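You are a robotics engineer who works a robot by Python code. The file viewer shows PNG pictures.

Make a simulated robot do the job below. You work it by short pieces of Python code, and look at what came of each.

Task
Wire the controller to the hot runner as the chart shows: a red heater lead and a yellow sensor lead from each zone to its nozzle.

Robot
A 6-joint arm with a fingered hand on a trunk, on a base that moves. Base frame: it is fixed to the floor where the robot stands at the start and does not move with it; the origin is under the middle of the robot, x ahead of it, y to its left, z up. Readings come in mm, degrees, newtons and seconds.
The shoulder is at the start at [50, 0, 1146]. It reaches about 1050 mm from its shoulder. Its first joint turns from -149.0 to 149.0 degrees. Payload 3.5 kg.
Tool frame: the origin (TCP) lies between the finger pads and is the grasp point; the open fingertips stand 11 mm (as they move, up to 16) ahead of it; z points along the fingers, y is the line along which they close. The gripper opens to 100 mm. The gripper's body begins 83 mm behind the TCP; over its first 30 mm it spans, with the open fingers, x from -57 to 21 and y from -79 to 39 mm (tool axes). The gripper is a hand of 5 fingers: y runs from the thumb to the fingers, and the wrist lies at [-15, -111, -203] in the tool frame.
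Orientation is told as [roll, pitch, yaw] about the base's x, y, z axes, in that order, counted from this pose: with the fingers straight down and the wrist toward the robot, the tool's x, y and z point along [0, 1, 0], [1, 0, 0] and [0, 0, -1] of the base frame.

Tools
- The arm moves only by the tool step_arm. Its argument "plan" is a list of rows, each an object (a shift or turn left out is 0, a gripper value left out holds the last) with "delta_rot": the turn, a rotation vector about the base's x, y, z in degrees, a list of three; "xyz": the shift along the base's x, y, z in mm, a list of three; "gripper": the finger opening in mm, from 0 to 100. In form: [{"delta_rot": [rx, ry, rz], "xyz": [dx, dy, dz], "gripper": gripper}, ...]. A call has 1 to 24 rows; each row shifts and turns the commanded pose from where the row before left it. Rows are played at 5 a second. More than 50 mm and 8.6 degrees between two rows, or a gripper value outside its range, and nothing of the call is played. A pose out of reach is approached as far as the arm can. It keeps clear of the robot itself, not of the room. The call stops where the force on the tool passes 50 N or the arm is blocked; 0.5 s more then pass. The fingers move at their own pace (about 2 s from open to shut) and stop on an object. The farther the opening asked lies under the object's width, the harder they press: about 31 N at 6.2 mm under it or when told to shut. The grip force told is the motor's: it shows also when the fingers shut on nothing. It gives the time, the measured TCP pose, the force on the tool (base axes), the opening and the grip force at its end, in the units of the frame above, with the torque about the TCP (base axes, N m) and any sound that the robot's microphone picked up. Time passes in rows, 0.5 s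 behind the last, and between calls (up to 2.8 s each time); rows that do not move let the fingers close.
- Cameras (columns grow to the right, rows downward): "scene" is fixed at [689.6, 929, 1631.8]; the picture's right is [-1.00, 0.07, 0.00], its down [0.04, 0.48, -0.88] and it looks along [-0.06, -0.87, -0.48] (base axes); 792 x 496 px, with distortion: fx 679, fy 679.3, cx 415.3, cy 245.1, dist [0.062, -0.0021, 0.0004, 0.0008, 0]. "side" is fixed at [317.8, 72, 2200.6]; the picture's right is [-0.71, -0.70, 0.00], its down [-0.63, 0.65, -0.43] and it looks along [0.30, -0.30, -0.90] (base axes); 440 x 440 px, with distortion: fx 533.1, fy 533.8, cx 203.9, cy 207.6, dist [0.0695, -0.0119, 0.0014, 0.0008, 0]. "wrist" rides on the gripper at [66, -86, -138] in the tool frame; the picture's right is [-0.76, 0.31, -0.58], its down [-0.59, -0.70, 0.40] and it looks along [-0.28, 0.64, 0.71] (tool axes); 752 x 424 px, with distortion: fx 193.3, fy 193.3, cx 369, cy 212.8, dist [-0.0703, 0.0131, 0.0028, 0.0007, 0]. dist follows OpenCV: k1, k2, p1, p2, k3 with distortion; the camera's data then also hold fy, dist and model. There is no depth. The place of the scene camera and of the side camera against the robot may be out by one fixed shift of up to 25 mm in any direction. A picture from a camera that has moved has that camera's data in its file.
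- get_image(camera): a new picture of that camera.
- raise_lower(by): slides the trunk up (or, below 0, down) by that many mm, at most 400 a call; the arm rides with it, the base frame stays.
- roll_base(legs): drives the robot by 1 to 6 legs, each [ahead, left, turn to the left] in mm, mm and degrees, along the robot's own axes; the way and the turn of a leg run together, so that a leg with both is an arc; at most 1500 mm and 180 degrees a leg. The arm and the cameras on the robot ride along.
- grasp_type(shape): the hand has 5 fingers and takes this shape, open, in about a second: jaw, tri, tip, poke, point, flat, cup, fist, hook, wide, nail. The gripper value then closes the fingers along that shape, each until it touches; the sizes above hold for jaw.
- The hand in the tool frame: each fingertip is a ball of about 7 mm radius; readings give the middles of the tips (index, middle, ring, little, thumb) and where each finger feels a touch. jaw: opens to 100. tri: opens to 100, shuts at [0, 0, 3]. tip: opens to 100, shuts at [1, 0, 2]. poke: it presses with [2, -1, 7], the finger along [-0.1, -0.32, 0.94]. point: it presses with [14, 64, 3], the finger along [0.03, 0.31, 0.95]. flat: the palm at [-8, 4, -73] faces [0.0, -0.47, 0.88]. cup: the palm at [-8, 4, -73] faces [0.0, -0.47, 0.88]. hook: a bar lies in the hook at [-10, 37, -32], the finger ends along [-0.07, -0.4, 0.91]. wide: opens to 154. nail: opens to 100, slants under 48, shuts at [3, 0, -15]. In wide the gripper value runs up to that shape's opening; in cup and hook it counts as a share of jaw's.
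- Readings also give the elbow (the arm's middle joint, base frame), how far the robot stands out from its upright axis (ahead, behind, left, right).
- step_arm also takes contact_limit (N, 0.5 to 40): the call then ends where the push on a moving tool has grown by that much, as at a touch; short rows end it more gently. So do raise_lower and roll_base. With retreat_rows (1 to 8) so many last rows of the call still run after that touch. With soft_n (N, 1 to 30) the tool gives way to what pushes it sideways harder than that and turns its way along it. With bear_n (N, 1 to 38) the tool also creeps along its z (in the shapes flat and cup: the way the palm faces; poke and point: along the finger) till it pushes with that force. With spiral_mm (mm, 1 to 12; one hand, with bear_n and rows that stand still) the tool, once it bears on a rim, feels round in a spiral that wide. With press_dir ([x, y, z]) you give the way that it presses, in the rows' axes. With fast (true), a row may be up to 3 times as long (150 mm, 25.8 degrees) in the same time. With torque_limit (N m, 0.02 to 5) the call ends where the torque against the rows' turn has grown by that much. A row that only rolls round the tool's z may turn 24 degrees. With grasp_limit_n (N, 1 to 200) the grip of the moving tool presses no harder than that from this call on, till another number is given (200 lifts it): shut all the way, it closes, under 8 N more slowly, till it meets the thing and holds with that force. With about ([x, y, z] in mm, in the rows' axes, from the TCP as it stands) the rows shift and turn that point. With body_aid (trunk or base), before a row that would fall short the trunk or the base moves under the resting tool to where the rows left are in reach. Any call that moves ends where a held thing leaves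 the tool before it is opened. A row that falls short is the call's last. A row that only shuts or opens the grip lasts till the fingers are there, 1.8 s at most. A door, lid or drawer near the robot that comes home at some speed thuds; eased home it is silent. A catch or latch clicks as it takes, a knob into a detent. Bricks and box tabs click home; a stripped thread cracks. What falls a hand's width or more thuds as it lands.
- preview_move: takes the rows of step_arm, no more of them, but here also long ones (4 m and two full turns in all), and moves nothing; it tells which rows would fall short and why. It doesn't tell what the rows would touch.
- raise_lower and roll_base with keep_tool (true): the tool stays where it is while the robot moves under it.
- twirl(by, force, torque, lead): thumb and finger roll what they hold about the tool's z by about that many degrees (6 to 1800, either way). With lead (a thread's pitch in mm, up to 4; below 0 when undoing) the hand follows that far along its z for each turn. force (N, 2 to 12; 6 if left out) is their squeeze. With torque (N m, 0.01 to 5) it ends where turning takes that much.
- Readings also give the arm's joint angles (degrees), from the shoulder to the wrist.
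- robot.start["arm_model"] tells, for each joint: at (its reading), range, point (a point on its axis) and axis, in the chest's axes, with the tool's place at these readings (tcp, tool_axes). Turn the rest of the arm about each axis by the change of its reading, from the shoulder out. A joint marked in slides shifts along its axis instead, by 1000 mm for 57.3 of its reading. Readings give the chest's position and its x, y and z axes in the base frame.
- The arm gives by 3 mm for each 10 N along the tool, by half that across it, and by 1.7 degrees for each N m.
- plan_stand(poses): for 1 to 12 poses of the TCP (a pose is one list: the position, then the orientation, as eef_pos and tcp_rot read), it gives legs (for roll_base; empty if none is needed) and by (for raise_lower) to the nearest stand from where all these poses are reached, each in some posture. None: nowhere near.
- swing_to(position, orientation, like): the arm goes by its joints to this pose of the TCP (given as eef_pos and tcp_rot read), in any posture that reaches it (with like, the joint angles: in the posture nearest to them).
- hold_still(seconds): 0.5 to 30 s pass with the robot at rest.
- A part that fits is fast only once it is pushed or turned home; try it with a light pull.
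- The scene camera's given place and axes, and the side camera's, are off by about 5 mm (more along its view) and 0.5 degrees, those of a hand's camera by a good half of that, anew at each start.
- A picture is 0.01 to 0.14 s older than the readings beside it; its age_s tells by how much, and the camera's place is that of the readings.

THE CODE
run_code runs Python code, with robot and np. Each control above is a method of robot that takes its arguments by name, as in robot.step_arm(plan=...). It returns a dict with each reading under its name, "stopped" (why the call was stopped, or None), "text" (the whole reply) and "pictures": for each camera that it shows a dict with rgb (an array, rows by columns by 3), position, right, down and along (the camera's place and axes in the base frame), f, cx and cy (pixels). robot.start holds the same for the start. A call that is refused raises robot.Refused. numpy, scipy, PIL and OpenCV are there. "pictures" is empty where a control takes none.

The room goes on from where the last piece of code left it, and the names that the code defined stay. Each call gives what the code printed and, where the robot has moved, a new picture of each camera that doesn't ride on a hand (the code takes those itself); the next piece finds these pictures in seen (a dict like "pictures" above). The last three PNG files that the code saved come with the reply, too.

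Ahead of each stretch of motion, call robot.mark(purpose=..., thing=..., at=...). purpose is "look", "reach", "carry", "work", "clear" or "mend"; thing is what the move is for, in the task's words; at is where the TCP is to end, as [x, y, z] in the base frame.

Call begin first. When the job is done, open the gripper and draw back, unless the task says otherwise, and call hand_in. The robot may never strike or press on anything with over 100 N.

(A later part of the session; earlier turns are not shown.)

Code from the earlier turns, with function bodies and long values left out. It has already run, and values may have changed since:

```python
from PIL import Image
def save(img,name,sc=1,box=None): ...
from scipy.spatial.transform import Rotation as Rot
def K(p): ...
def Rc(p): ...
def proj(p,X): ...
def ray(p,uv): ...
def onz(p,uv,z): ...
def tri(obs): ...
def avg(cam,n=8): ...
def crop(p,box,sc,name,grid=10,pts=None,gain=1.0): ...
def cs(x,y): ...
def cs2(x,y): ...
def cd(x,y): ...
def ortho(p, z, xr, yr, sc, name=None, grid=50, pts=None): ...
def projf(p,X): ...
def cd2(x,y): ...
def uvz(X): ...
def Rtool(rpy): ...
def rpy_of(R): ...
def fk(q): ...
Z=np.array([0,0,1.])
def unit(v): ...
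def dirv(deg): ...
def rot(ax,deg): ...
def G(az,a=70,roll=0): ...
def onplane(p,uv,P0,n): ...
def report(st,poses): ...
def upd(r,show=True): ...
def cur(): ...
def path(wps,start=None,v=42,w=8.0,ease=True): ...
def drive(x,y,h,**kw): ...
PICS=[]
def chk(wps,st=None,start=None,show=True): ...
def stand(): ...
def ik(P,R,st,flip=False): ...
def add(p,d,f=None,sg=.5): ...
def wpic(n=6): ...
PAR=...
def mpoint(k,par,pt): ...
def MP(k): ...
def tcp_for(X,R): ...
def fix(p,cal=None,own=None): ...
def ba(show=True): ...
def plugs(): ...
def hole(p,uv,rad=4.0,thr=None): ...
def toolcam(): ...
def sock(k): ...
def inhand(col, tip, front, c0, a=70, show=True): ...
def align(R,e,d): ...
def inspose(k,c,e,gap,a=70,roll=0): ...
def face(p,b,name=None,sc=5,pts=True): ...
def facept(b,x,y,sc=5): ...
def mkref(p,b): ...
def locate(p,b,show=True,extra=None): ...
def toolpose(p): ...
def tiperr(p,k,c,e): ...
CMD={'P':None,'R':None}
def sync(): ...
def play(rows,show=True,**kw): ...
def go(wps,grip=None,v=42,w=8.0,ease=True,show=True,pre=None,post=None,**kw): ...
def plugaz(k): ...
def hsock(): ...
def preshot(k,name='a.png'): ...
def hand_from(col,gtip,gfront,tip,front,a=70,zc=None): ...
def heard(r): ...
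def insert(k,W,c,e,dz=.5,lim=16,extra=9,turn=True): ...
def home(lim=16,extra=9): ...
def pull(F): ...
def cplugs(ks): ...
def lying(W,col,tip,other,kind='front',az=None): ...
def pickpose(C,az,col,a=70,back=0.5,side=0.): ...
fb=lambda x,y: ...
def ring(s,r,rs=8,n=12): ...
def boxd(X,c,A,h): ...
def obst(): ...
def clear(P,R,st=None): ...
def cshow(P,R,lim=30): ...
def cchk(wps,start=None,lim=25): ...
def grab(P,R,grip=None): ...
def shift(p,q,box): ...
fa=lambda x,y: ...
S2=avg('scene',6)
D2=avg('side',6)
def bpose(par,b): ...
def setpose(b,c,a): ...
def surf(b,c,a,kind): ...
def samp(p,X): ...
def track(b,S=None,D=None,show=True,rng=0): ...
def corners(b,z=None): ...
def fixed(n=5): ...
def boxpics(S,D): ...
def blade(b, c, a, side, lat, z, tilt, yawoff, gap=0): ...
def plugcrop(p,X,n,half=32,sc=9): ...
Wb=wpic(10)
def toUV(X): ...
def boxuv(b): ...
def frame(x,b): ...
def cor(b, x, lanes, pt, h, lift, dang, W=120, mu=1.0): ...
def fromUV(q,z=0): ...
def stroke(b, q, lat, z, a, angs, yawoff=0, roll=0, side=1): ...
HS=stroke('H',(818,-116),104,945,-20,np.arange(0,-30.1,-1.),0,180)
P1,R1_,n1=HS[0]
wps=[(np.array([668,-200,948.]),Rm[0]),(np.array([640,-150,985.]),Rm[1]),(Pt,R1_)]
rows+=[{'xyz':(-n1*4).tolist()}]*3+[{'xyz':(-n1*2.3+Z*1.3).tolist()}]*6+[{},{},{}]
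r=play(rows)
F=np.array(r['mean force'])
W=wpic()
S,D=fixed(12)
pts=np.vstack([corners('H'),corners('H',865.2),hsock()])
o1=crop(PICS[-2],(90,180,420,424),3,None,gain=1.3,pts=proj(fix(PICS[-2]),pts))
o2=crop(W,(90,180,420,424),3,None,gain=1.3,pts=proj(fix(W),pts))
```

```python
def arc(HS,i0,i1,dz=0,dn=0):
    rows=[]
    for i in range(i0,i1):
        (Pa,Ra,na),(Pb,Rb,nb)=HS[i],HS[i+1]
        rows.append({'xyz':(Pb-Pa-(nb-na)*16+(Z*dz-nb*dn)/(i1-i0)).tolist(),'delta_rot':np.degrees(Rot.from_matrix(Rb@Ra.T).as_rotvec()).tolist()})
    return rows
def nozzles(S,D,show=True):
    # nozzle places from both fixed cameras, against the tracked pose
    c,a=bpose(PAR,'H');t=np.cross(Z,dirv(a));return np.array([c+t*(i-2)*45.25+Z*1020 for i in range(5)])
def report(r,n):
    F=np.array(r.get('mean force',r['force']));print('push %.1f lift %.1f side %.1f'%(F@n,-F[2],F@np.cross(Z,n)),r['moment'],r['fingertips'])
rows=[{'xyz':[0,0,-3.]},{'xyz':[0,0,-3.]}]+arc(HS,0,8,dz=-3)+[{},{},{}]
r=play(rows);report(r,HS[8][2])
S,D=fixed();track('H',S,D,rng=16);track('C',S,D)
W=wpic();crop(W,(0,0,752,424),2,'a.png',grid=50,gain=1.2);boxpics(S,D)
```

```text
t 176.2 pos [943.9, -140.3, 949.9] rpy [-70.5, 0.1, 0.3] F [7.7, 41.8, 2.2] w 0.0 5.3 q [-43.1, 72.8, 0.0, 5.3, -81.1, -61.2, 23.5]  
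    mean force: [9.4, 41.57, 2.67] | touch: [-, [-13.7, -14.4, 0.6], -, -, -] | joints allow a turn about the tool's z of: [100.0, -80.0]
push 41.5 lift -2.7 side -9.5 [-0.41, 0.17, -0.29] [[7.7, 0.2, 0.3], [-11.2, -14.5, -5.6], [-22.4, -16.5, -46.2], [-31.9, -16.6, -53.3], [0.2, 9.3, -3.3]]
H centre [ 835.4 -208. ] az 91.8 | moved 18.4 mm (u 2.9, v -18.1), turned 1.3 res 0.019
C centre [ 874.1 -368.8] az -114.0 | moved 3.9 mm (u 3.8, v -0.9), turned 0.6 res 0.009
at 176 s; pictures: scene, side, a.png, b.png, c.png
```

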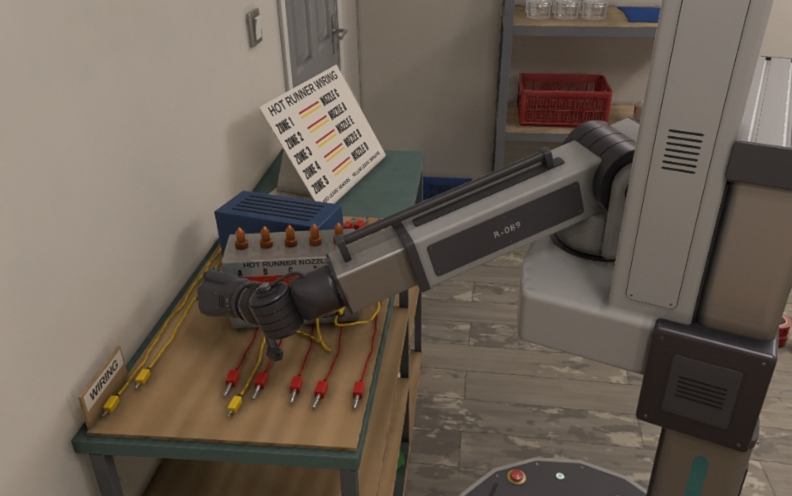

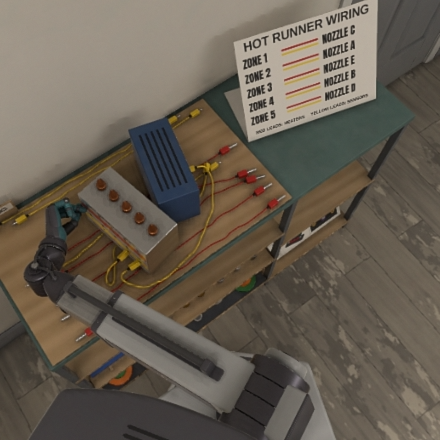

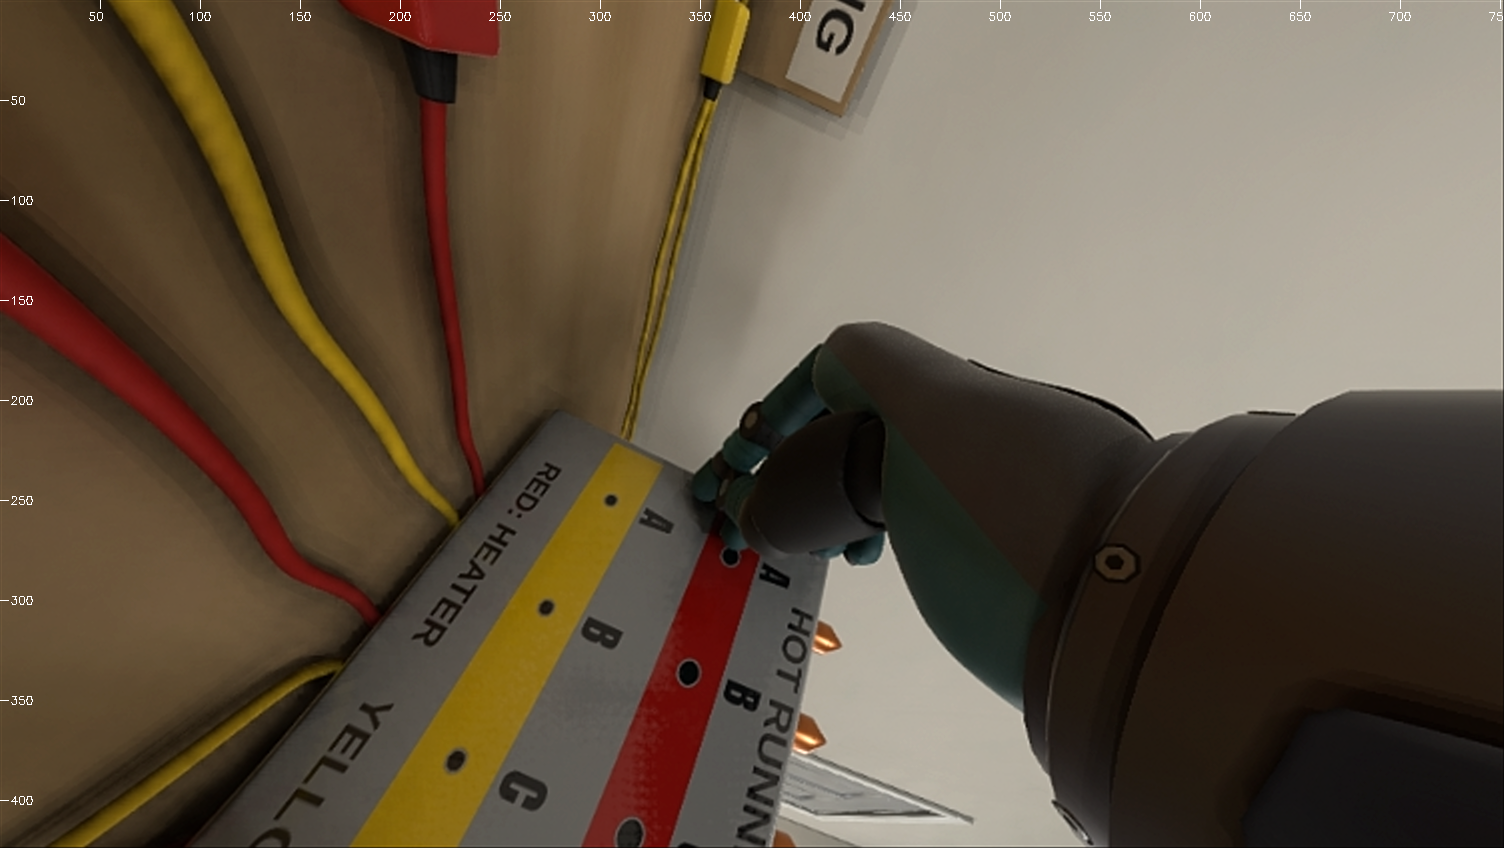

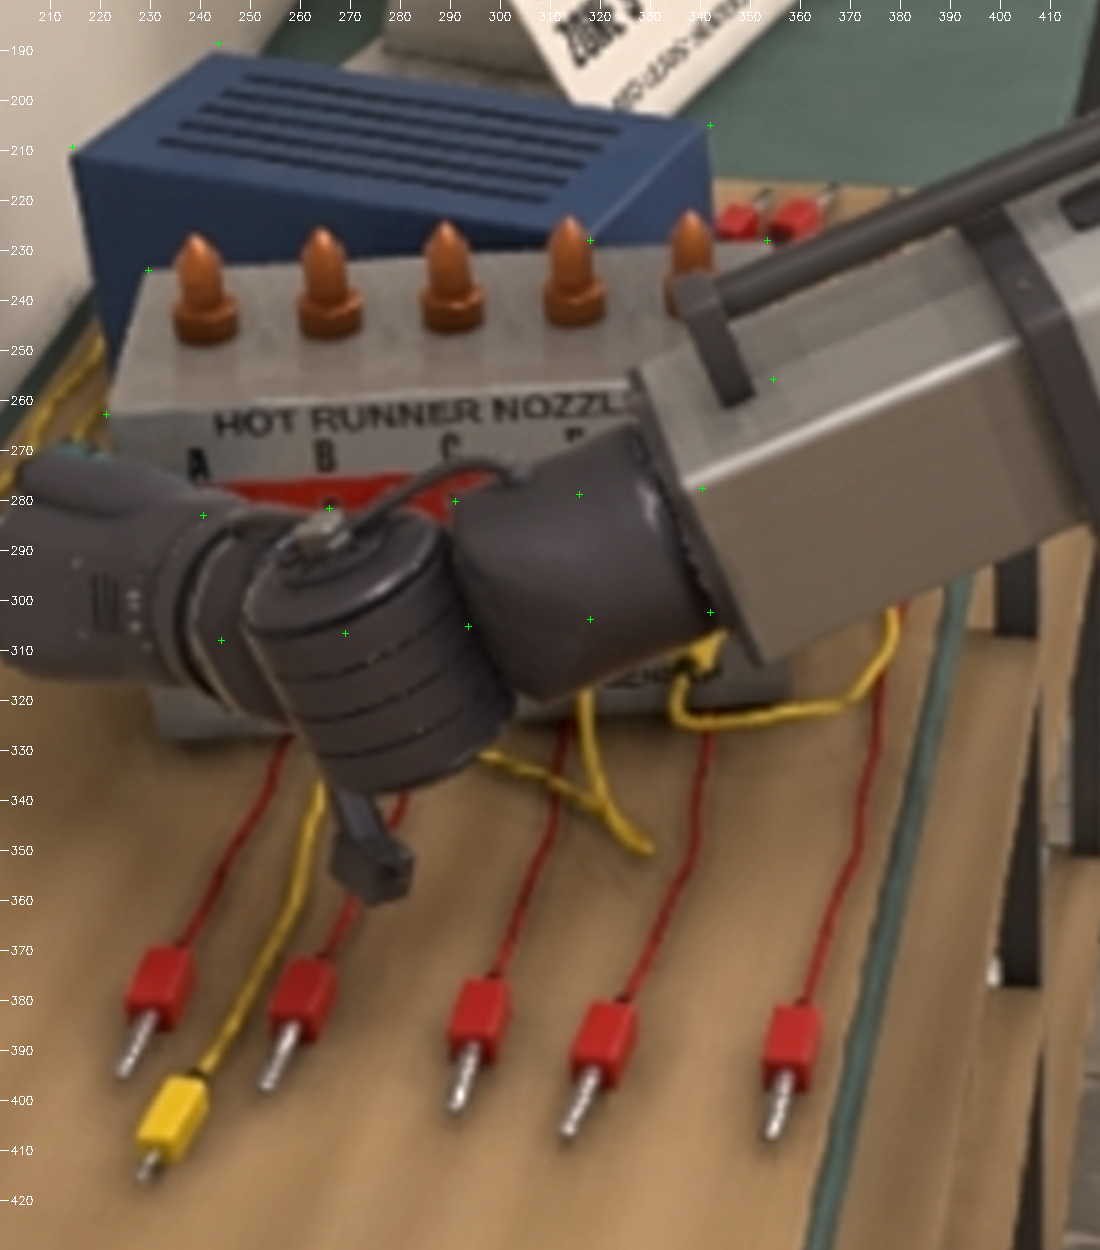

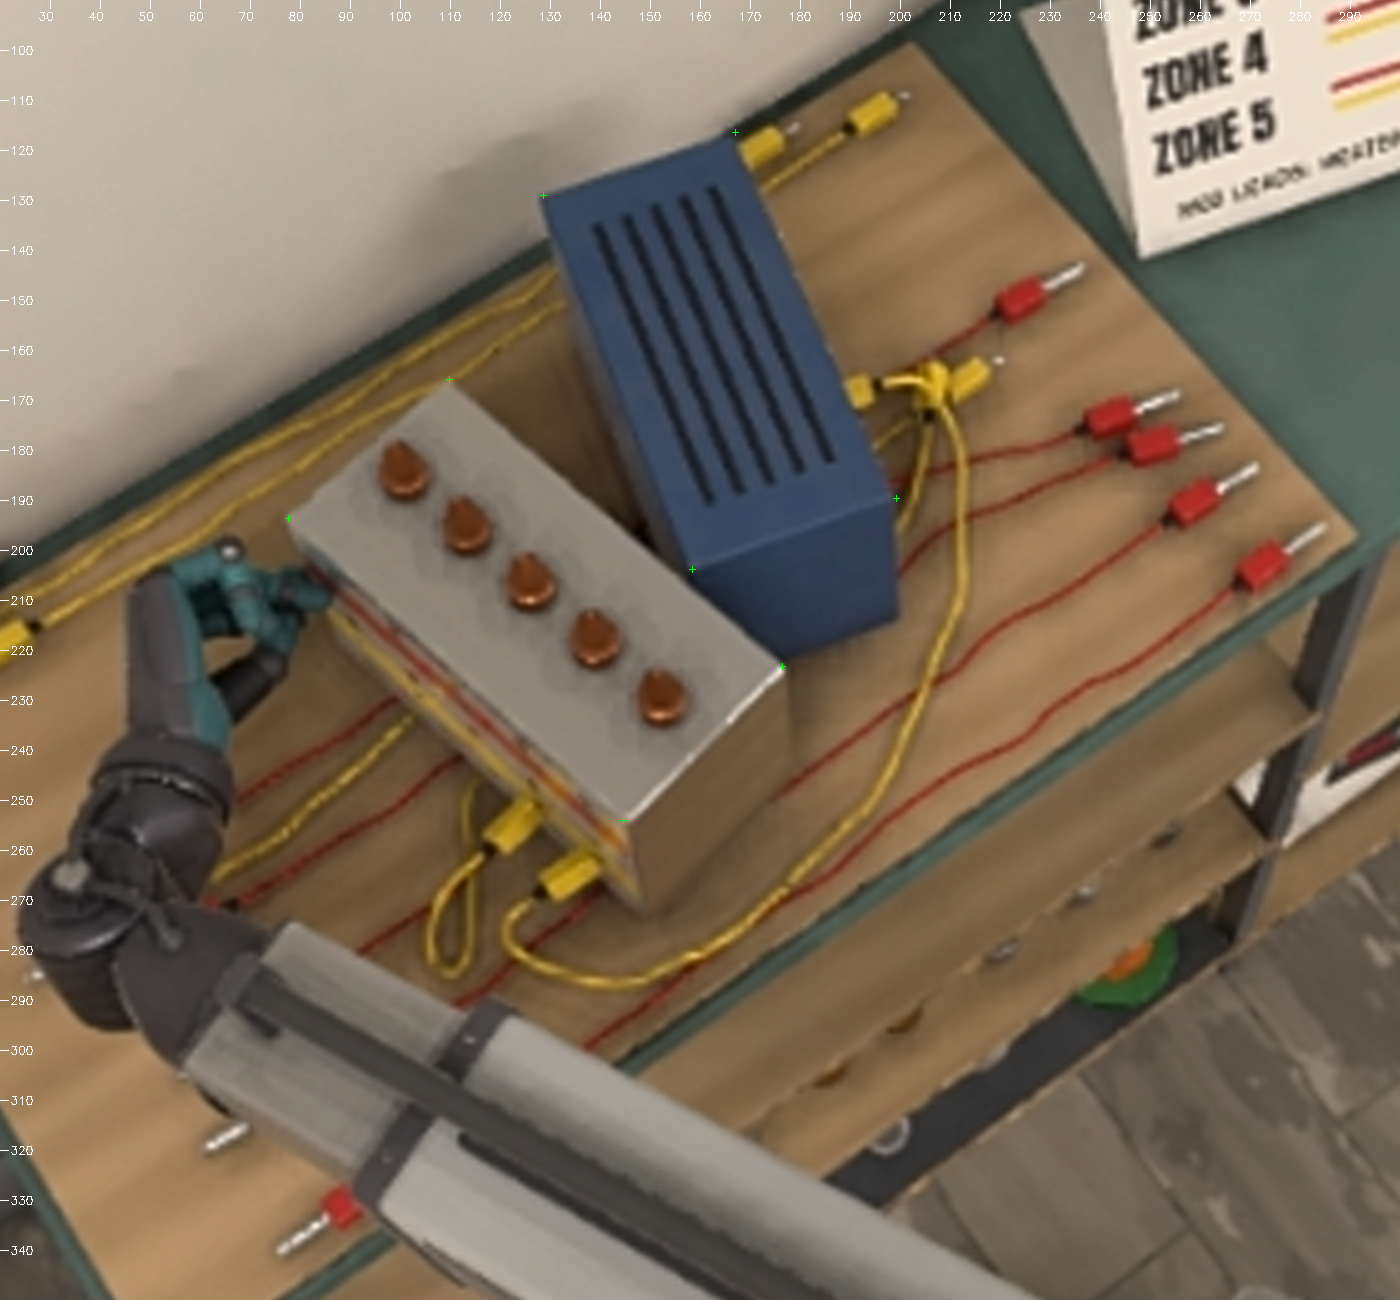

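```python
S,D=fixed(12)
def plugshift(pa,pb,xy,h=(10,16),z=868):
    s,cc=shift(pa,pb,(xy[0]-h[0],xy[1]-h[1],xy[0]+h[0],xy[1]+h[1]));A,B=onz(fix(pa),[xy,np.array(xy)+s],z);return (toUV(B)-toUV(A)).round(1),cc
for k,xy in dict(R1=(229,383),R2=(259,385),R3=(295,388),R4=(320,390),R5=(357,392),Y3=(233,406)).items(): print(k,plugshift(S2,S,xy))
for k,xy in dict(R1=(226,149),R2=(244,173),R3=(253,178),R4=(263,188),R5=(275,202)).items(): print('ctrl',k,plugshift(D2,D,xy,(8,6)))
print(boxuv('H'))
o1=ortho(fix(S2),863,(700,1000),(-200,110),3.2,None);o2=ortho(fix(S),863,(700,1000),(-200,110),3.2,None,pts=corners('H',864))
Image.fromarray(np.hstack([o1,o2])).save('a.png')
Wb=PICS[-3];locate(W,'H')
o1=ortho(fix(Wb),862,(780,980),(-190,30),4.5,None,grid=10);o2=ortho(fix(W,own=Wb['own']),862,(780,980),(-190,30),4.5,None,grid=10)
Image.fromarray(np.hstack([o1,o2])).save('b.png')
```

```text
R1 (array([-0.9, -9. ]), 0.868)
R2 (array([ 1.3, -7.7]), 0.716)
R3 (array([-0.2, -0.5]), 0.871)
R4 (array([0.1, 4.5]), 0.969)
R5 (array([-0.2, -0.5]), 0.944)
Y3 (array([-1.2, -3.2]), 0.816)
Traceback (most recent call last):
  File "code90", line 5, in <module>
    for k,xy in dict(R1=(226,149),R2=(244,173),R3=(253,178),R4=(263,188),R5=(275,202)).items(): print('ctrl',k,plugshift(D2,D,xy,(8,6)))
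                                                                                                               ~~~~~~~~~^^^^^^^^^^^^^^^
  File "code90", line 3, in plugshift
    s,cc=shift(pa,pb,(xy[0]-h[0],xy[1]-h[1],xy[0]+h[0],xy[1]+h[1]));A,B=onz(fix(pa),[xy,np.array(xy)+s],z);return (toUV(B)-toUV(A)).round(1),cc
         ~~~~~^^^^^^^^^^^^^^^^^^^^^^^^^^^^^^^^^^^^^^^^^^^^^^^^^^^^^
  File "code54", line 6, in shift
    cc,M=cv2.findTransformECC(a[y0:y1,x0:x1],b[y0:y1,x0:x1],M,cv2.MOTION_TRANSLATION,(3,100,1e-6),None,3);return np.round(M[:,2],2).tolist(),round(cc,3)
         ~~~~~~~~~~~~~~~~~~~~^^^^^^^^^^^^^^^^^^^^^^^^^^^^^^^^^^^^^^^^^^^^^^^^^^^^^^^^^^^^^^^^^^^^^^^^^^^^
cv2.error: OpenCV(4.12.0) /io/opencv/modules/video/src/ecc.cpp:589: error: (-7:Iterations do not converge) The algorithm stopped before its convergence. The correlation is going to be minimized. Images may be uncorrelated or non-overlapped in function 'findTransformECC'
at 176 s; pictures: none, as the robot has not moved
```

```python
for k,xy in dict(R1=(226,149),R4=(263,188)).items():
    try: print('ctrl',k,plugshift(D2,D,xy,(10,8)))
    except Exception as e: print(k,'no match')
print(boxuv('H'))
old=np.array([[940.9,-131.2,864],[706.1,-163.5,864]])
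o1=ortho(fix(S2),863,(700,1000),(-200,110),3.2,None,pts=old);o2=ortho(fix(S),863,(700,1000),(-200,110),3.2,None,pts=corners('H',864))
Image.fromarray(np.hstack([o1,o2])).save('a.png')
Wb=PICS[-3]
o1=ortho(fix(Wb),862,(780,980),(-190,30),4.5,None,grid=10);o2=ortho(fix(W,own=Wb['own']),862,(780,980),(-190,30),4.5,None,grid=10)
Image.fromarray(np.hstack([o1,o2])).save('b.png')
```

```text
R1 no match
ctrl R4 (array([1.2, 7.1]), 0.964)
[857.4 -73.3  10.9]
at 176 s; pictures: a.png, b.png
```

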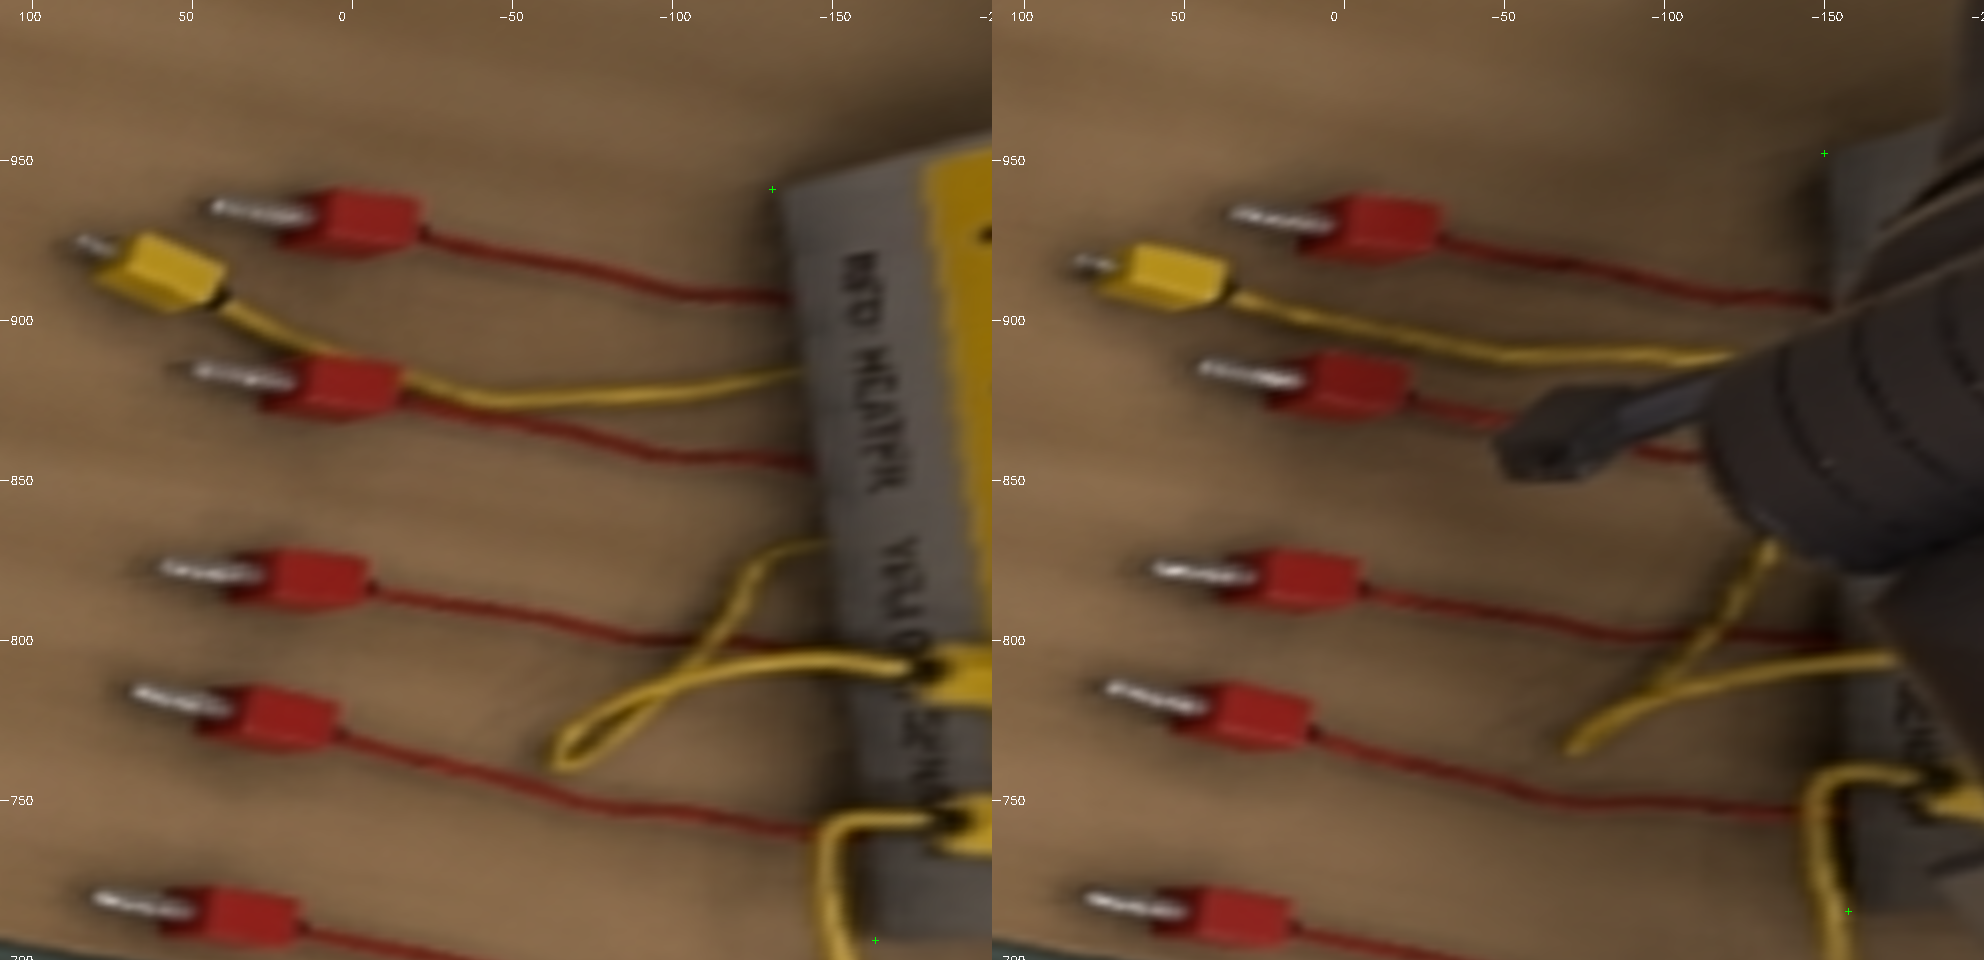

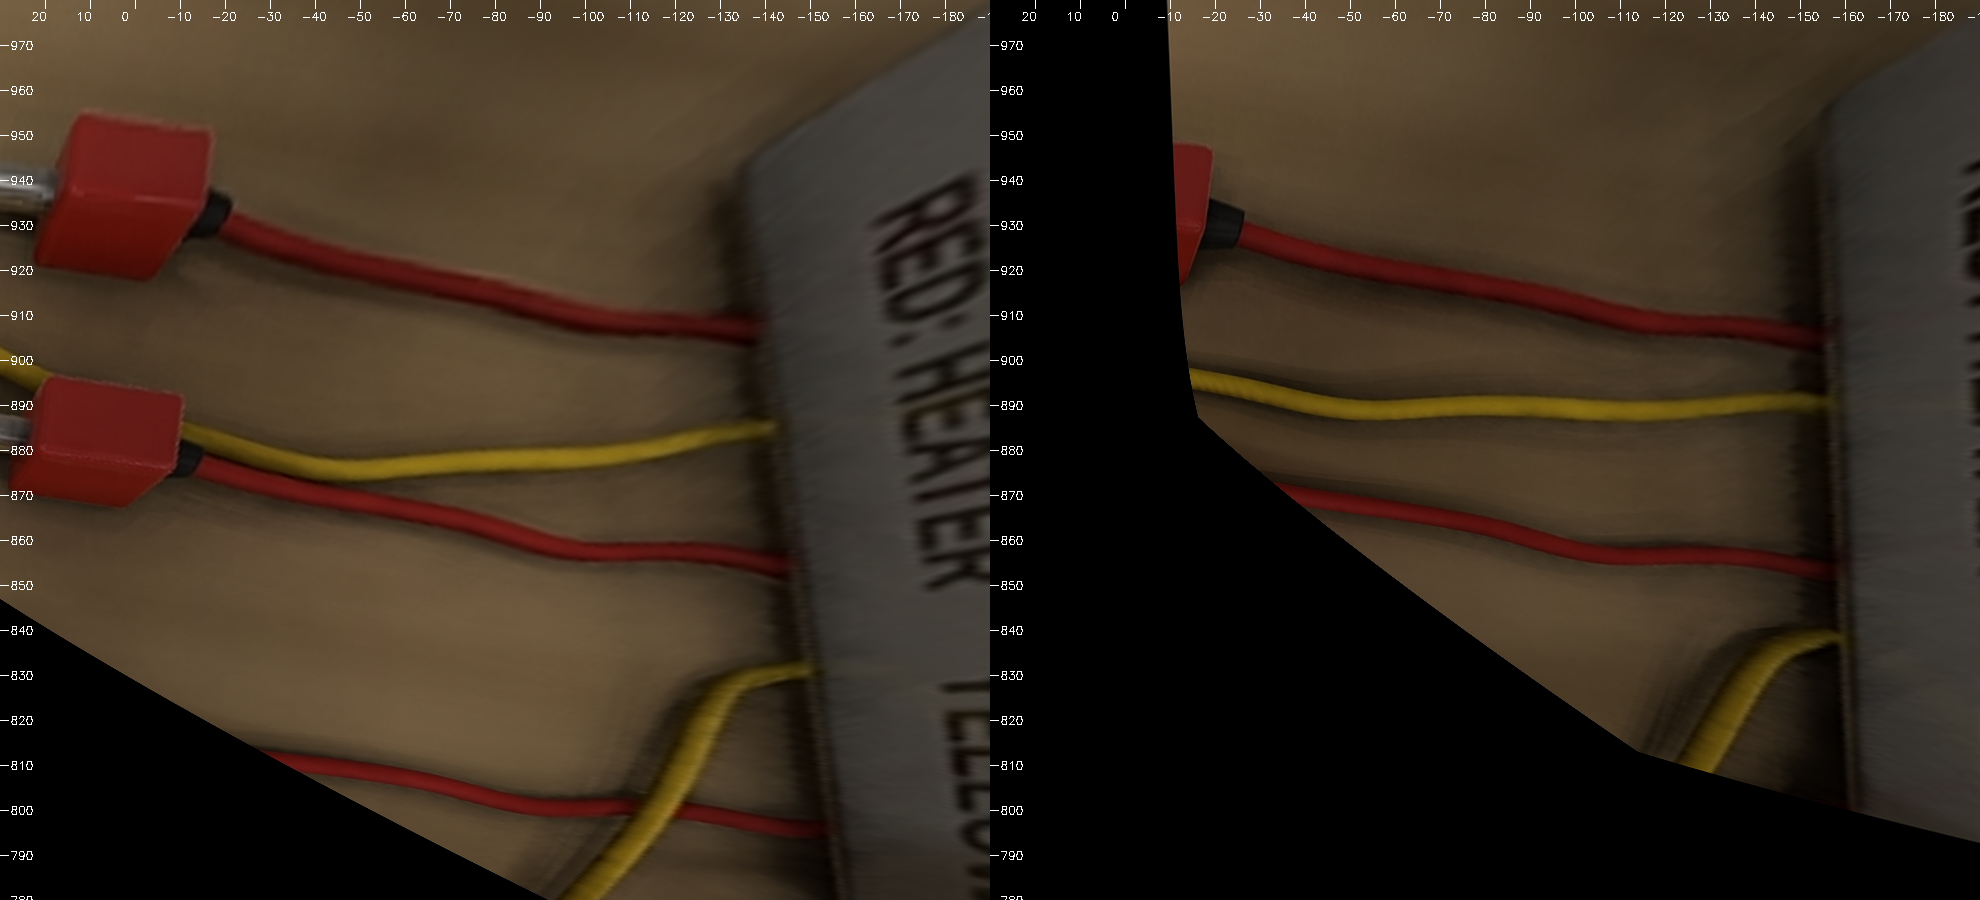

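```python
def swivel(Q,deg,n,extra=np.zeros(3),m=4):
    rows=[];P=CMD['P'].copy()
    for i in range(n):
        Pn=Q+rot(Z,deg/n)@(P-Q);rows.append({'xyz':(Pn-P+(extra/m if i<m else 0)).tolist(),'delta_rot':[0,0,deg/n]});P=Pn
    return rows
c,a=bpose(PAR,'H');n=dirv(a);t=-np.cross(Z,n)
Q=c-t*30-n*52;Q[2]=CMD['P'][2]
off=CMD['P']-cur()[0];print(Q,off)
r=play(swivel(Q+off*[1,1,0],-9,9,extra=t*4+Z*1.5+n*1.5)+[{},{},{}]);report(r,dirv(a-9))
S,D=fixed();track('H',S,D,rng=16);track('C',S,D)
W=wpic();crop(W,(0,0,752,424),2,'a.png',grid=50,gain=1.2);boxpics(S,D)
```

```text
[ 807.1 -260.9  947.6] [ -2.8 -18.   -2.3]
t 177.2 pos [944.9, -140.3, 950.7] rpy [-70.2, -0.1, -1.5] F [-3.5, 12.9, 0.3] w 0.0 7.4 q [-43.9, 73.0, 0.0, 5.9, -80.5, -63.4, 23.9] STOP: stopped in row 4: the force on the tool passed its limit at 51 N (the readings are from after the stop); the commanded pose is now the measured one
    touch: [-, [-11.5, -10.8, -0.6], -, -, -] | joints allow a turn about the tool's z of: [90.0, -80.0] | stops so far: 1, the hardest at 51 N | stopped in row 4: the force on the tool passed its limit at 51 N (the readings are from after the stop); the commanded pose is now the measured one
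push 12.4 lift -0.3 side 5.1 [-0.15, -0.05, -0.1] [[7.5, 1.9, -0.2], [-11.7, -12.1, -5.0], [-22.8, -16.7, -44.8], [-33.3, -17.1, -52.4], [0.2, 9.3, -2.0]]
H centre [ 835.5 -207.8] az 91.9 | moved 18.1 mm (u 2.9, v -17.9), turned 1.4 res 0.019
C centre [ 874.  -368.7] az -114.0 | moved 3.8 mm (u 3.7, v -0.9), turned 0.5 res 0.008
at 177 s; hardest force stop 51 N; pictures: scene, side, a.png, b.png, c.png
```

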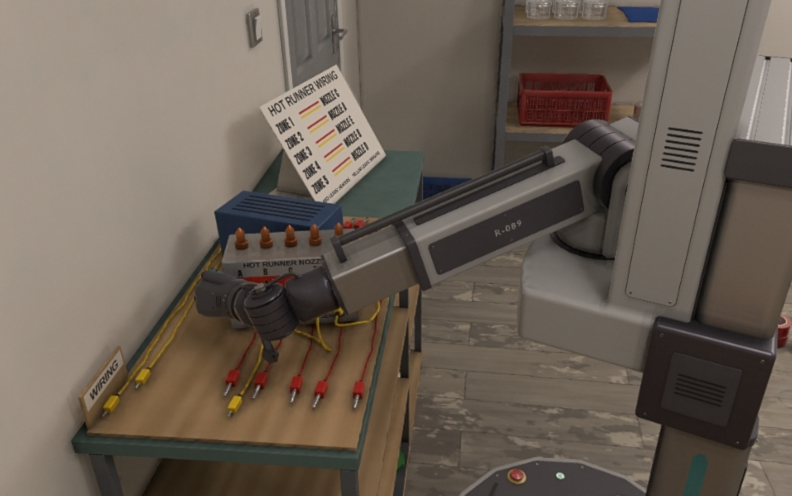

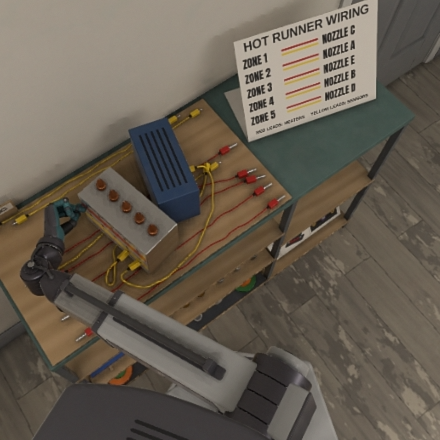

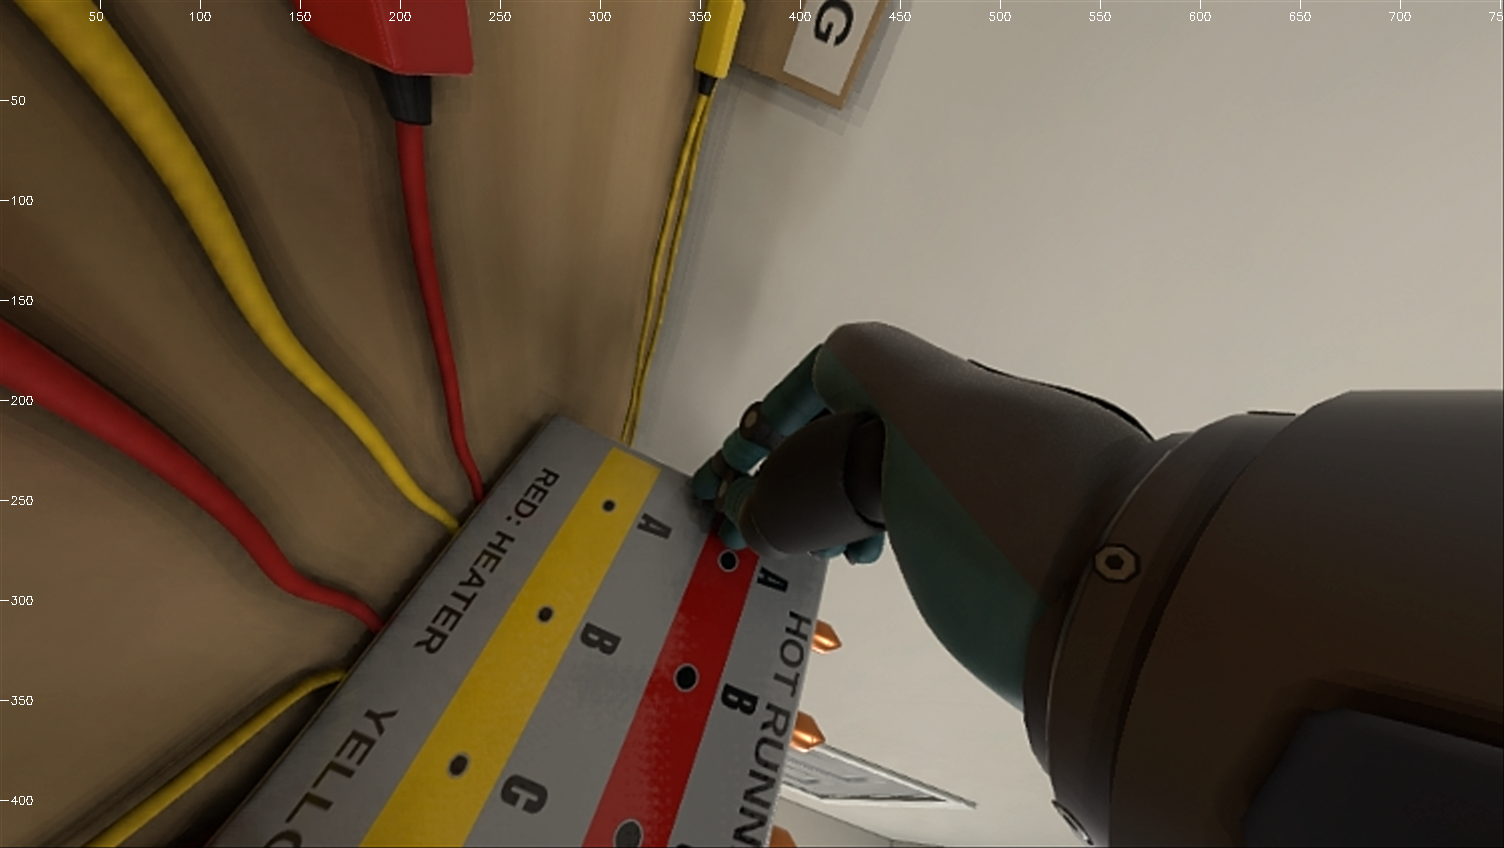

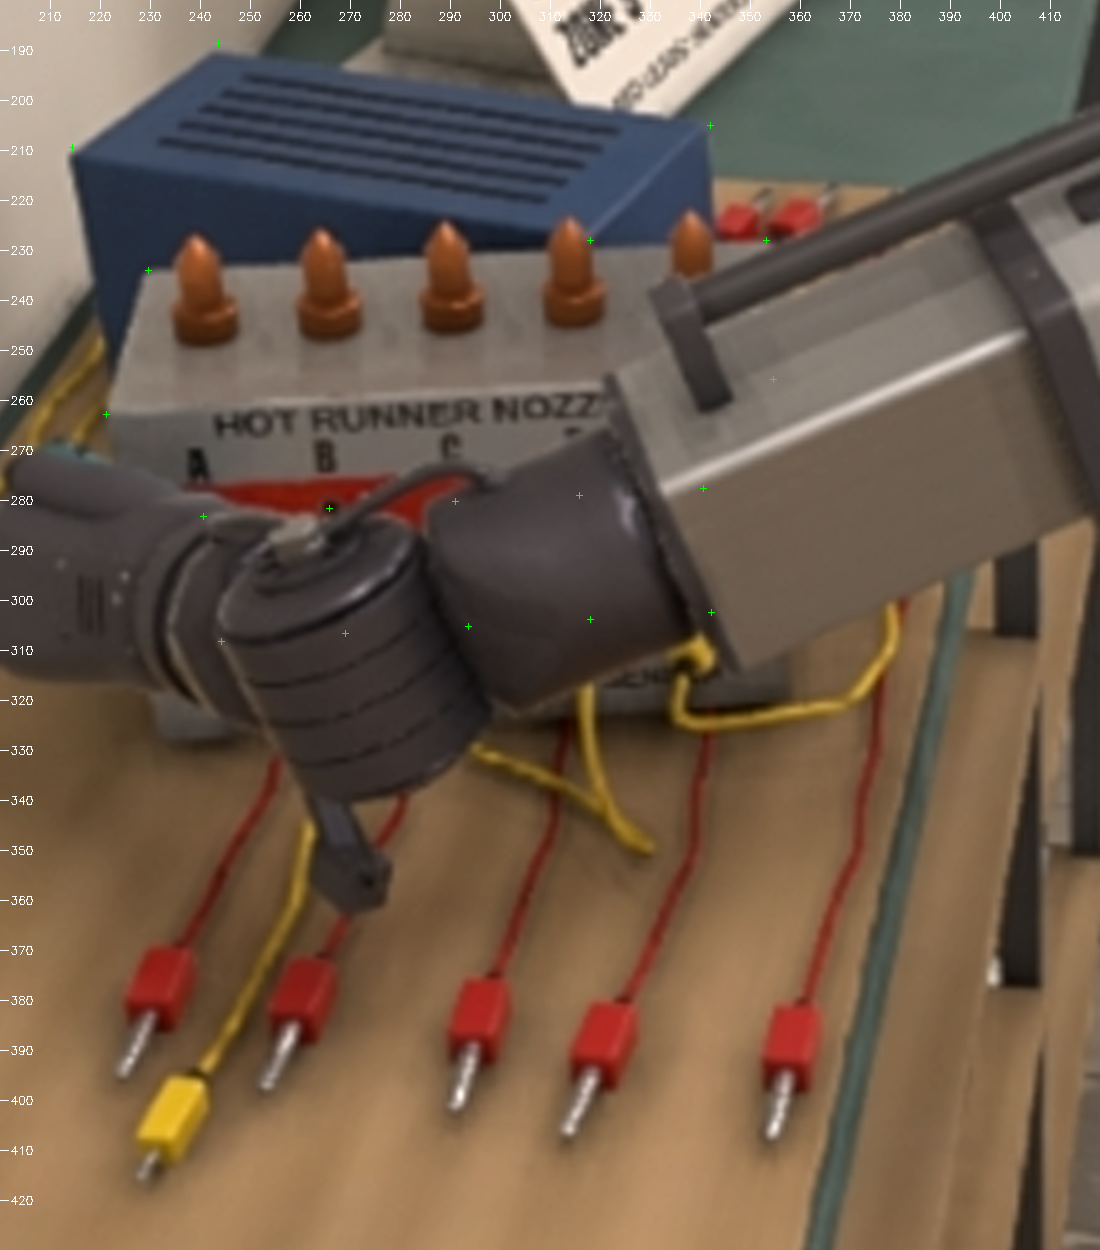

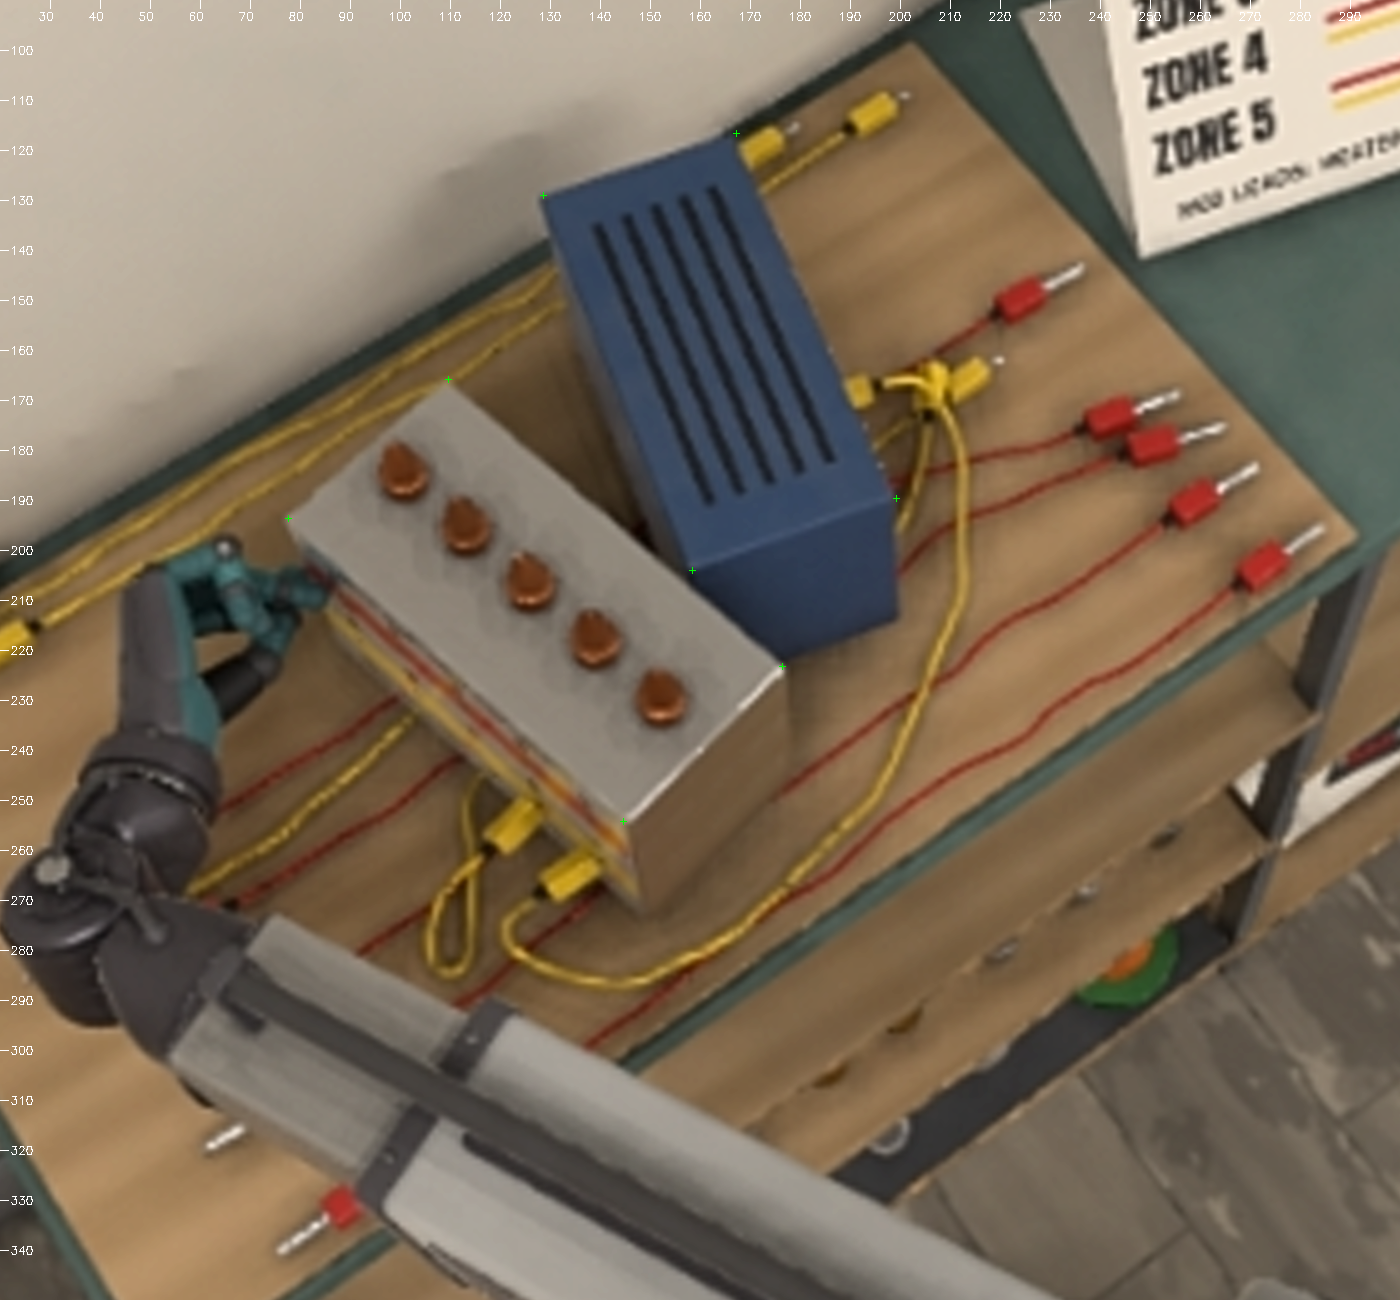

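```python
W=wpic(10);locate(W,'H')
for p in PICS[-6:]:
    print(p['P'].round(),np.round(p.get('own',np.zeros(6)),2))
S,D=fixed(12)
# nozzle collars and tips against the level model
c,a=bpose(PAR,'H');t=np.cross(Z,dirv(a))
pts=np.vstack([corners('H'),corners('H',865.2),hsock(),[c+t*(i-2)*45.25+Z*1058 for i in range(5)]])
crop(S,(205,215,375,340),9,'a.png',gain=1.3,pts=proj(fix(S),pts))
Wb=PICS[-6]
q=fix(W,own=np.array([-.8,.1,1.0,0,0,.14]))
crop(W,(90,170,430,424),5,'b.png',gain=1.7,pts=proj(q,pts))
```

```text
own [2.46, -1.72, -1.48, -0.34, -0.04, 0.0] corr 0.81
[ 711. -203.  944.] [ 0.1 -1.  -1.6 -0.  -0.2  0.3]
[921. -63. 975.] [-0.8  0.1  2.1  0.  -0.   0.1]
[ 928. -128.  957.] [-0.4  1.9 -2.8 -1.4 -0.2  0.3]
[ 944. -140.  950.] [0. 0. 0. 0. 0. 0.]
[ 945. -140.  951.] [0. 0. 0. 0. 0. 0.]
[ 945. -140.  951.] [ 2.5 -1.7 -1.5 -0.3 -0.   0. ]
at 177 s; pictures: a.png, b.png
```

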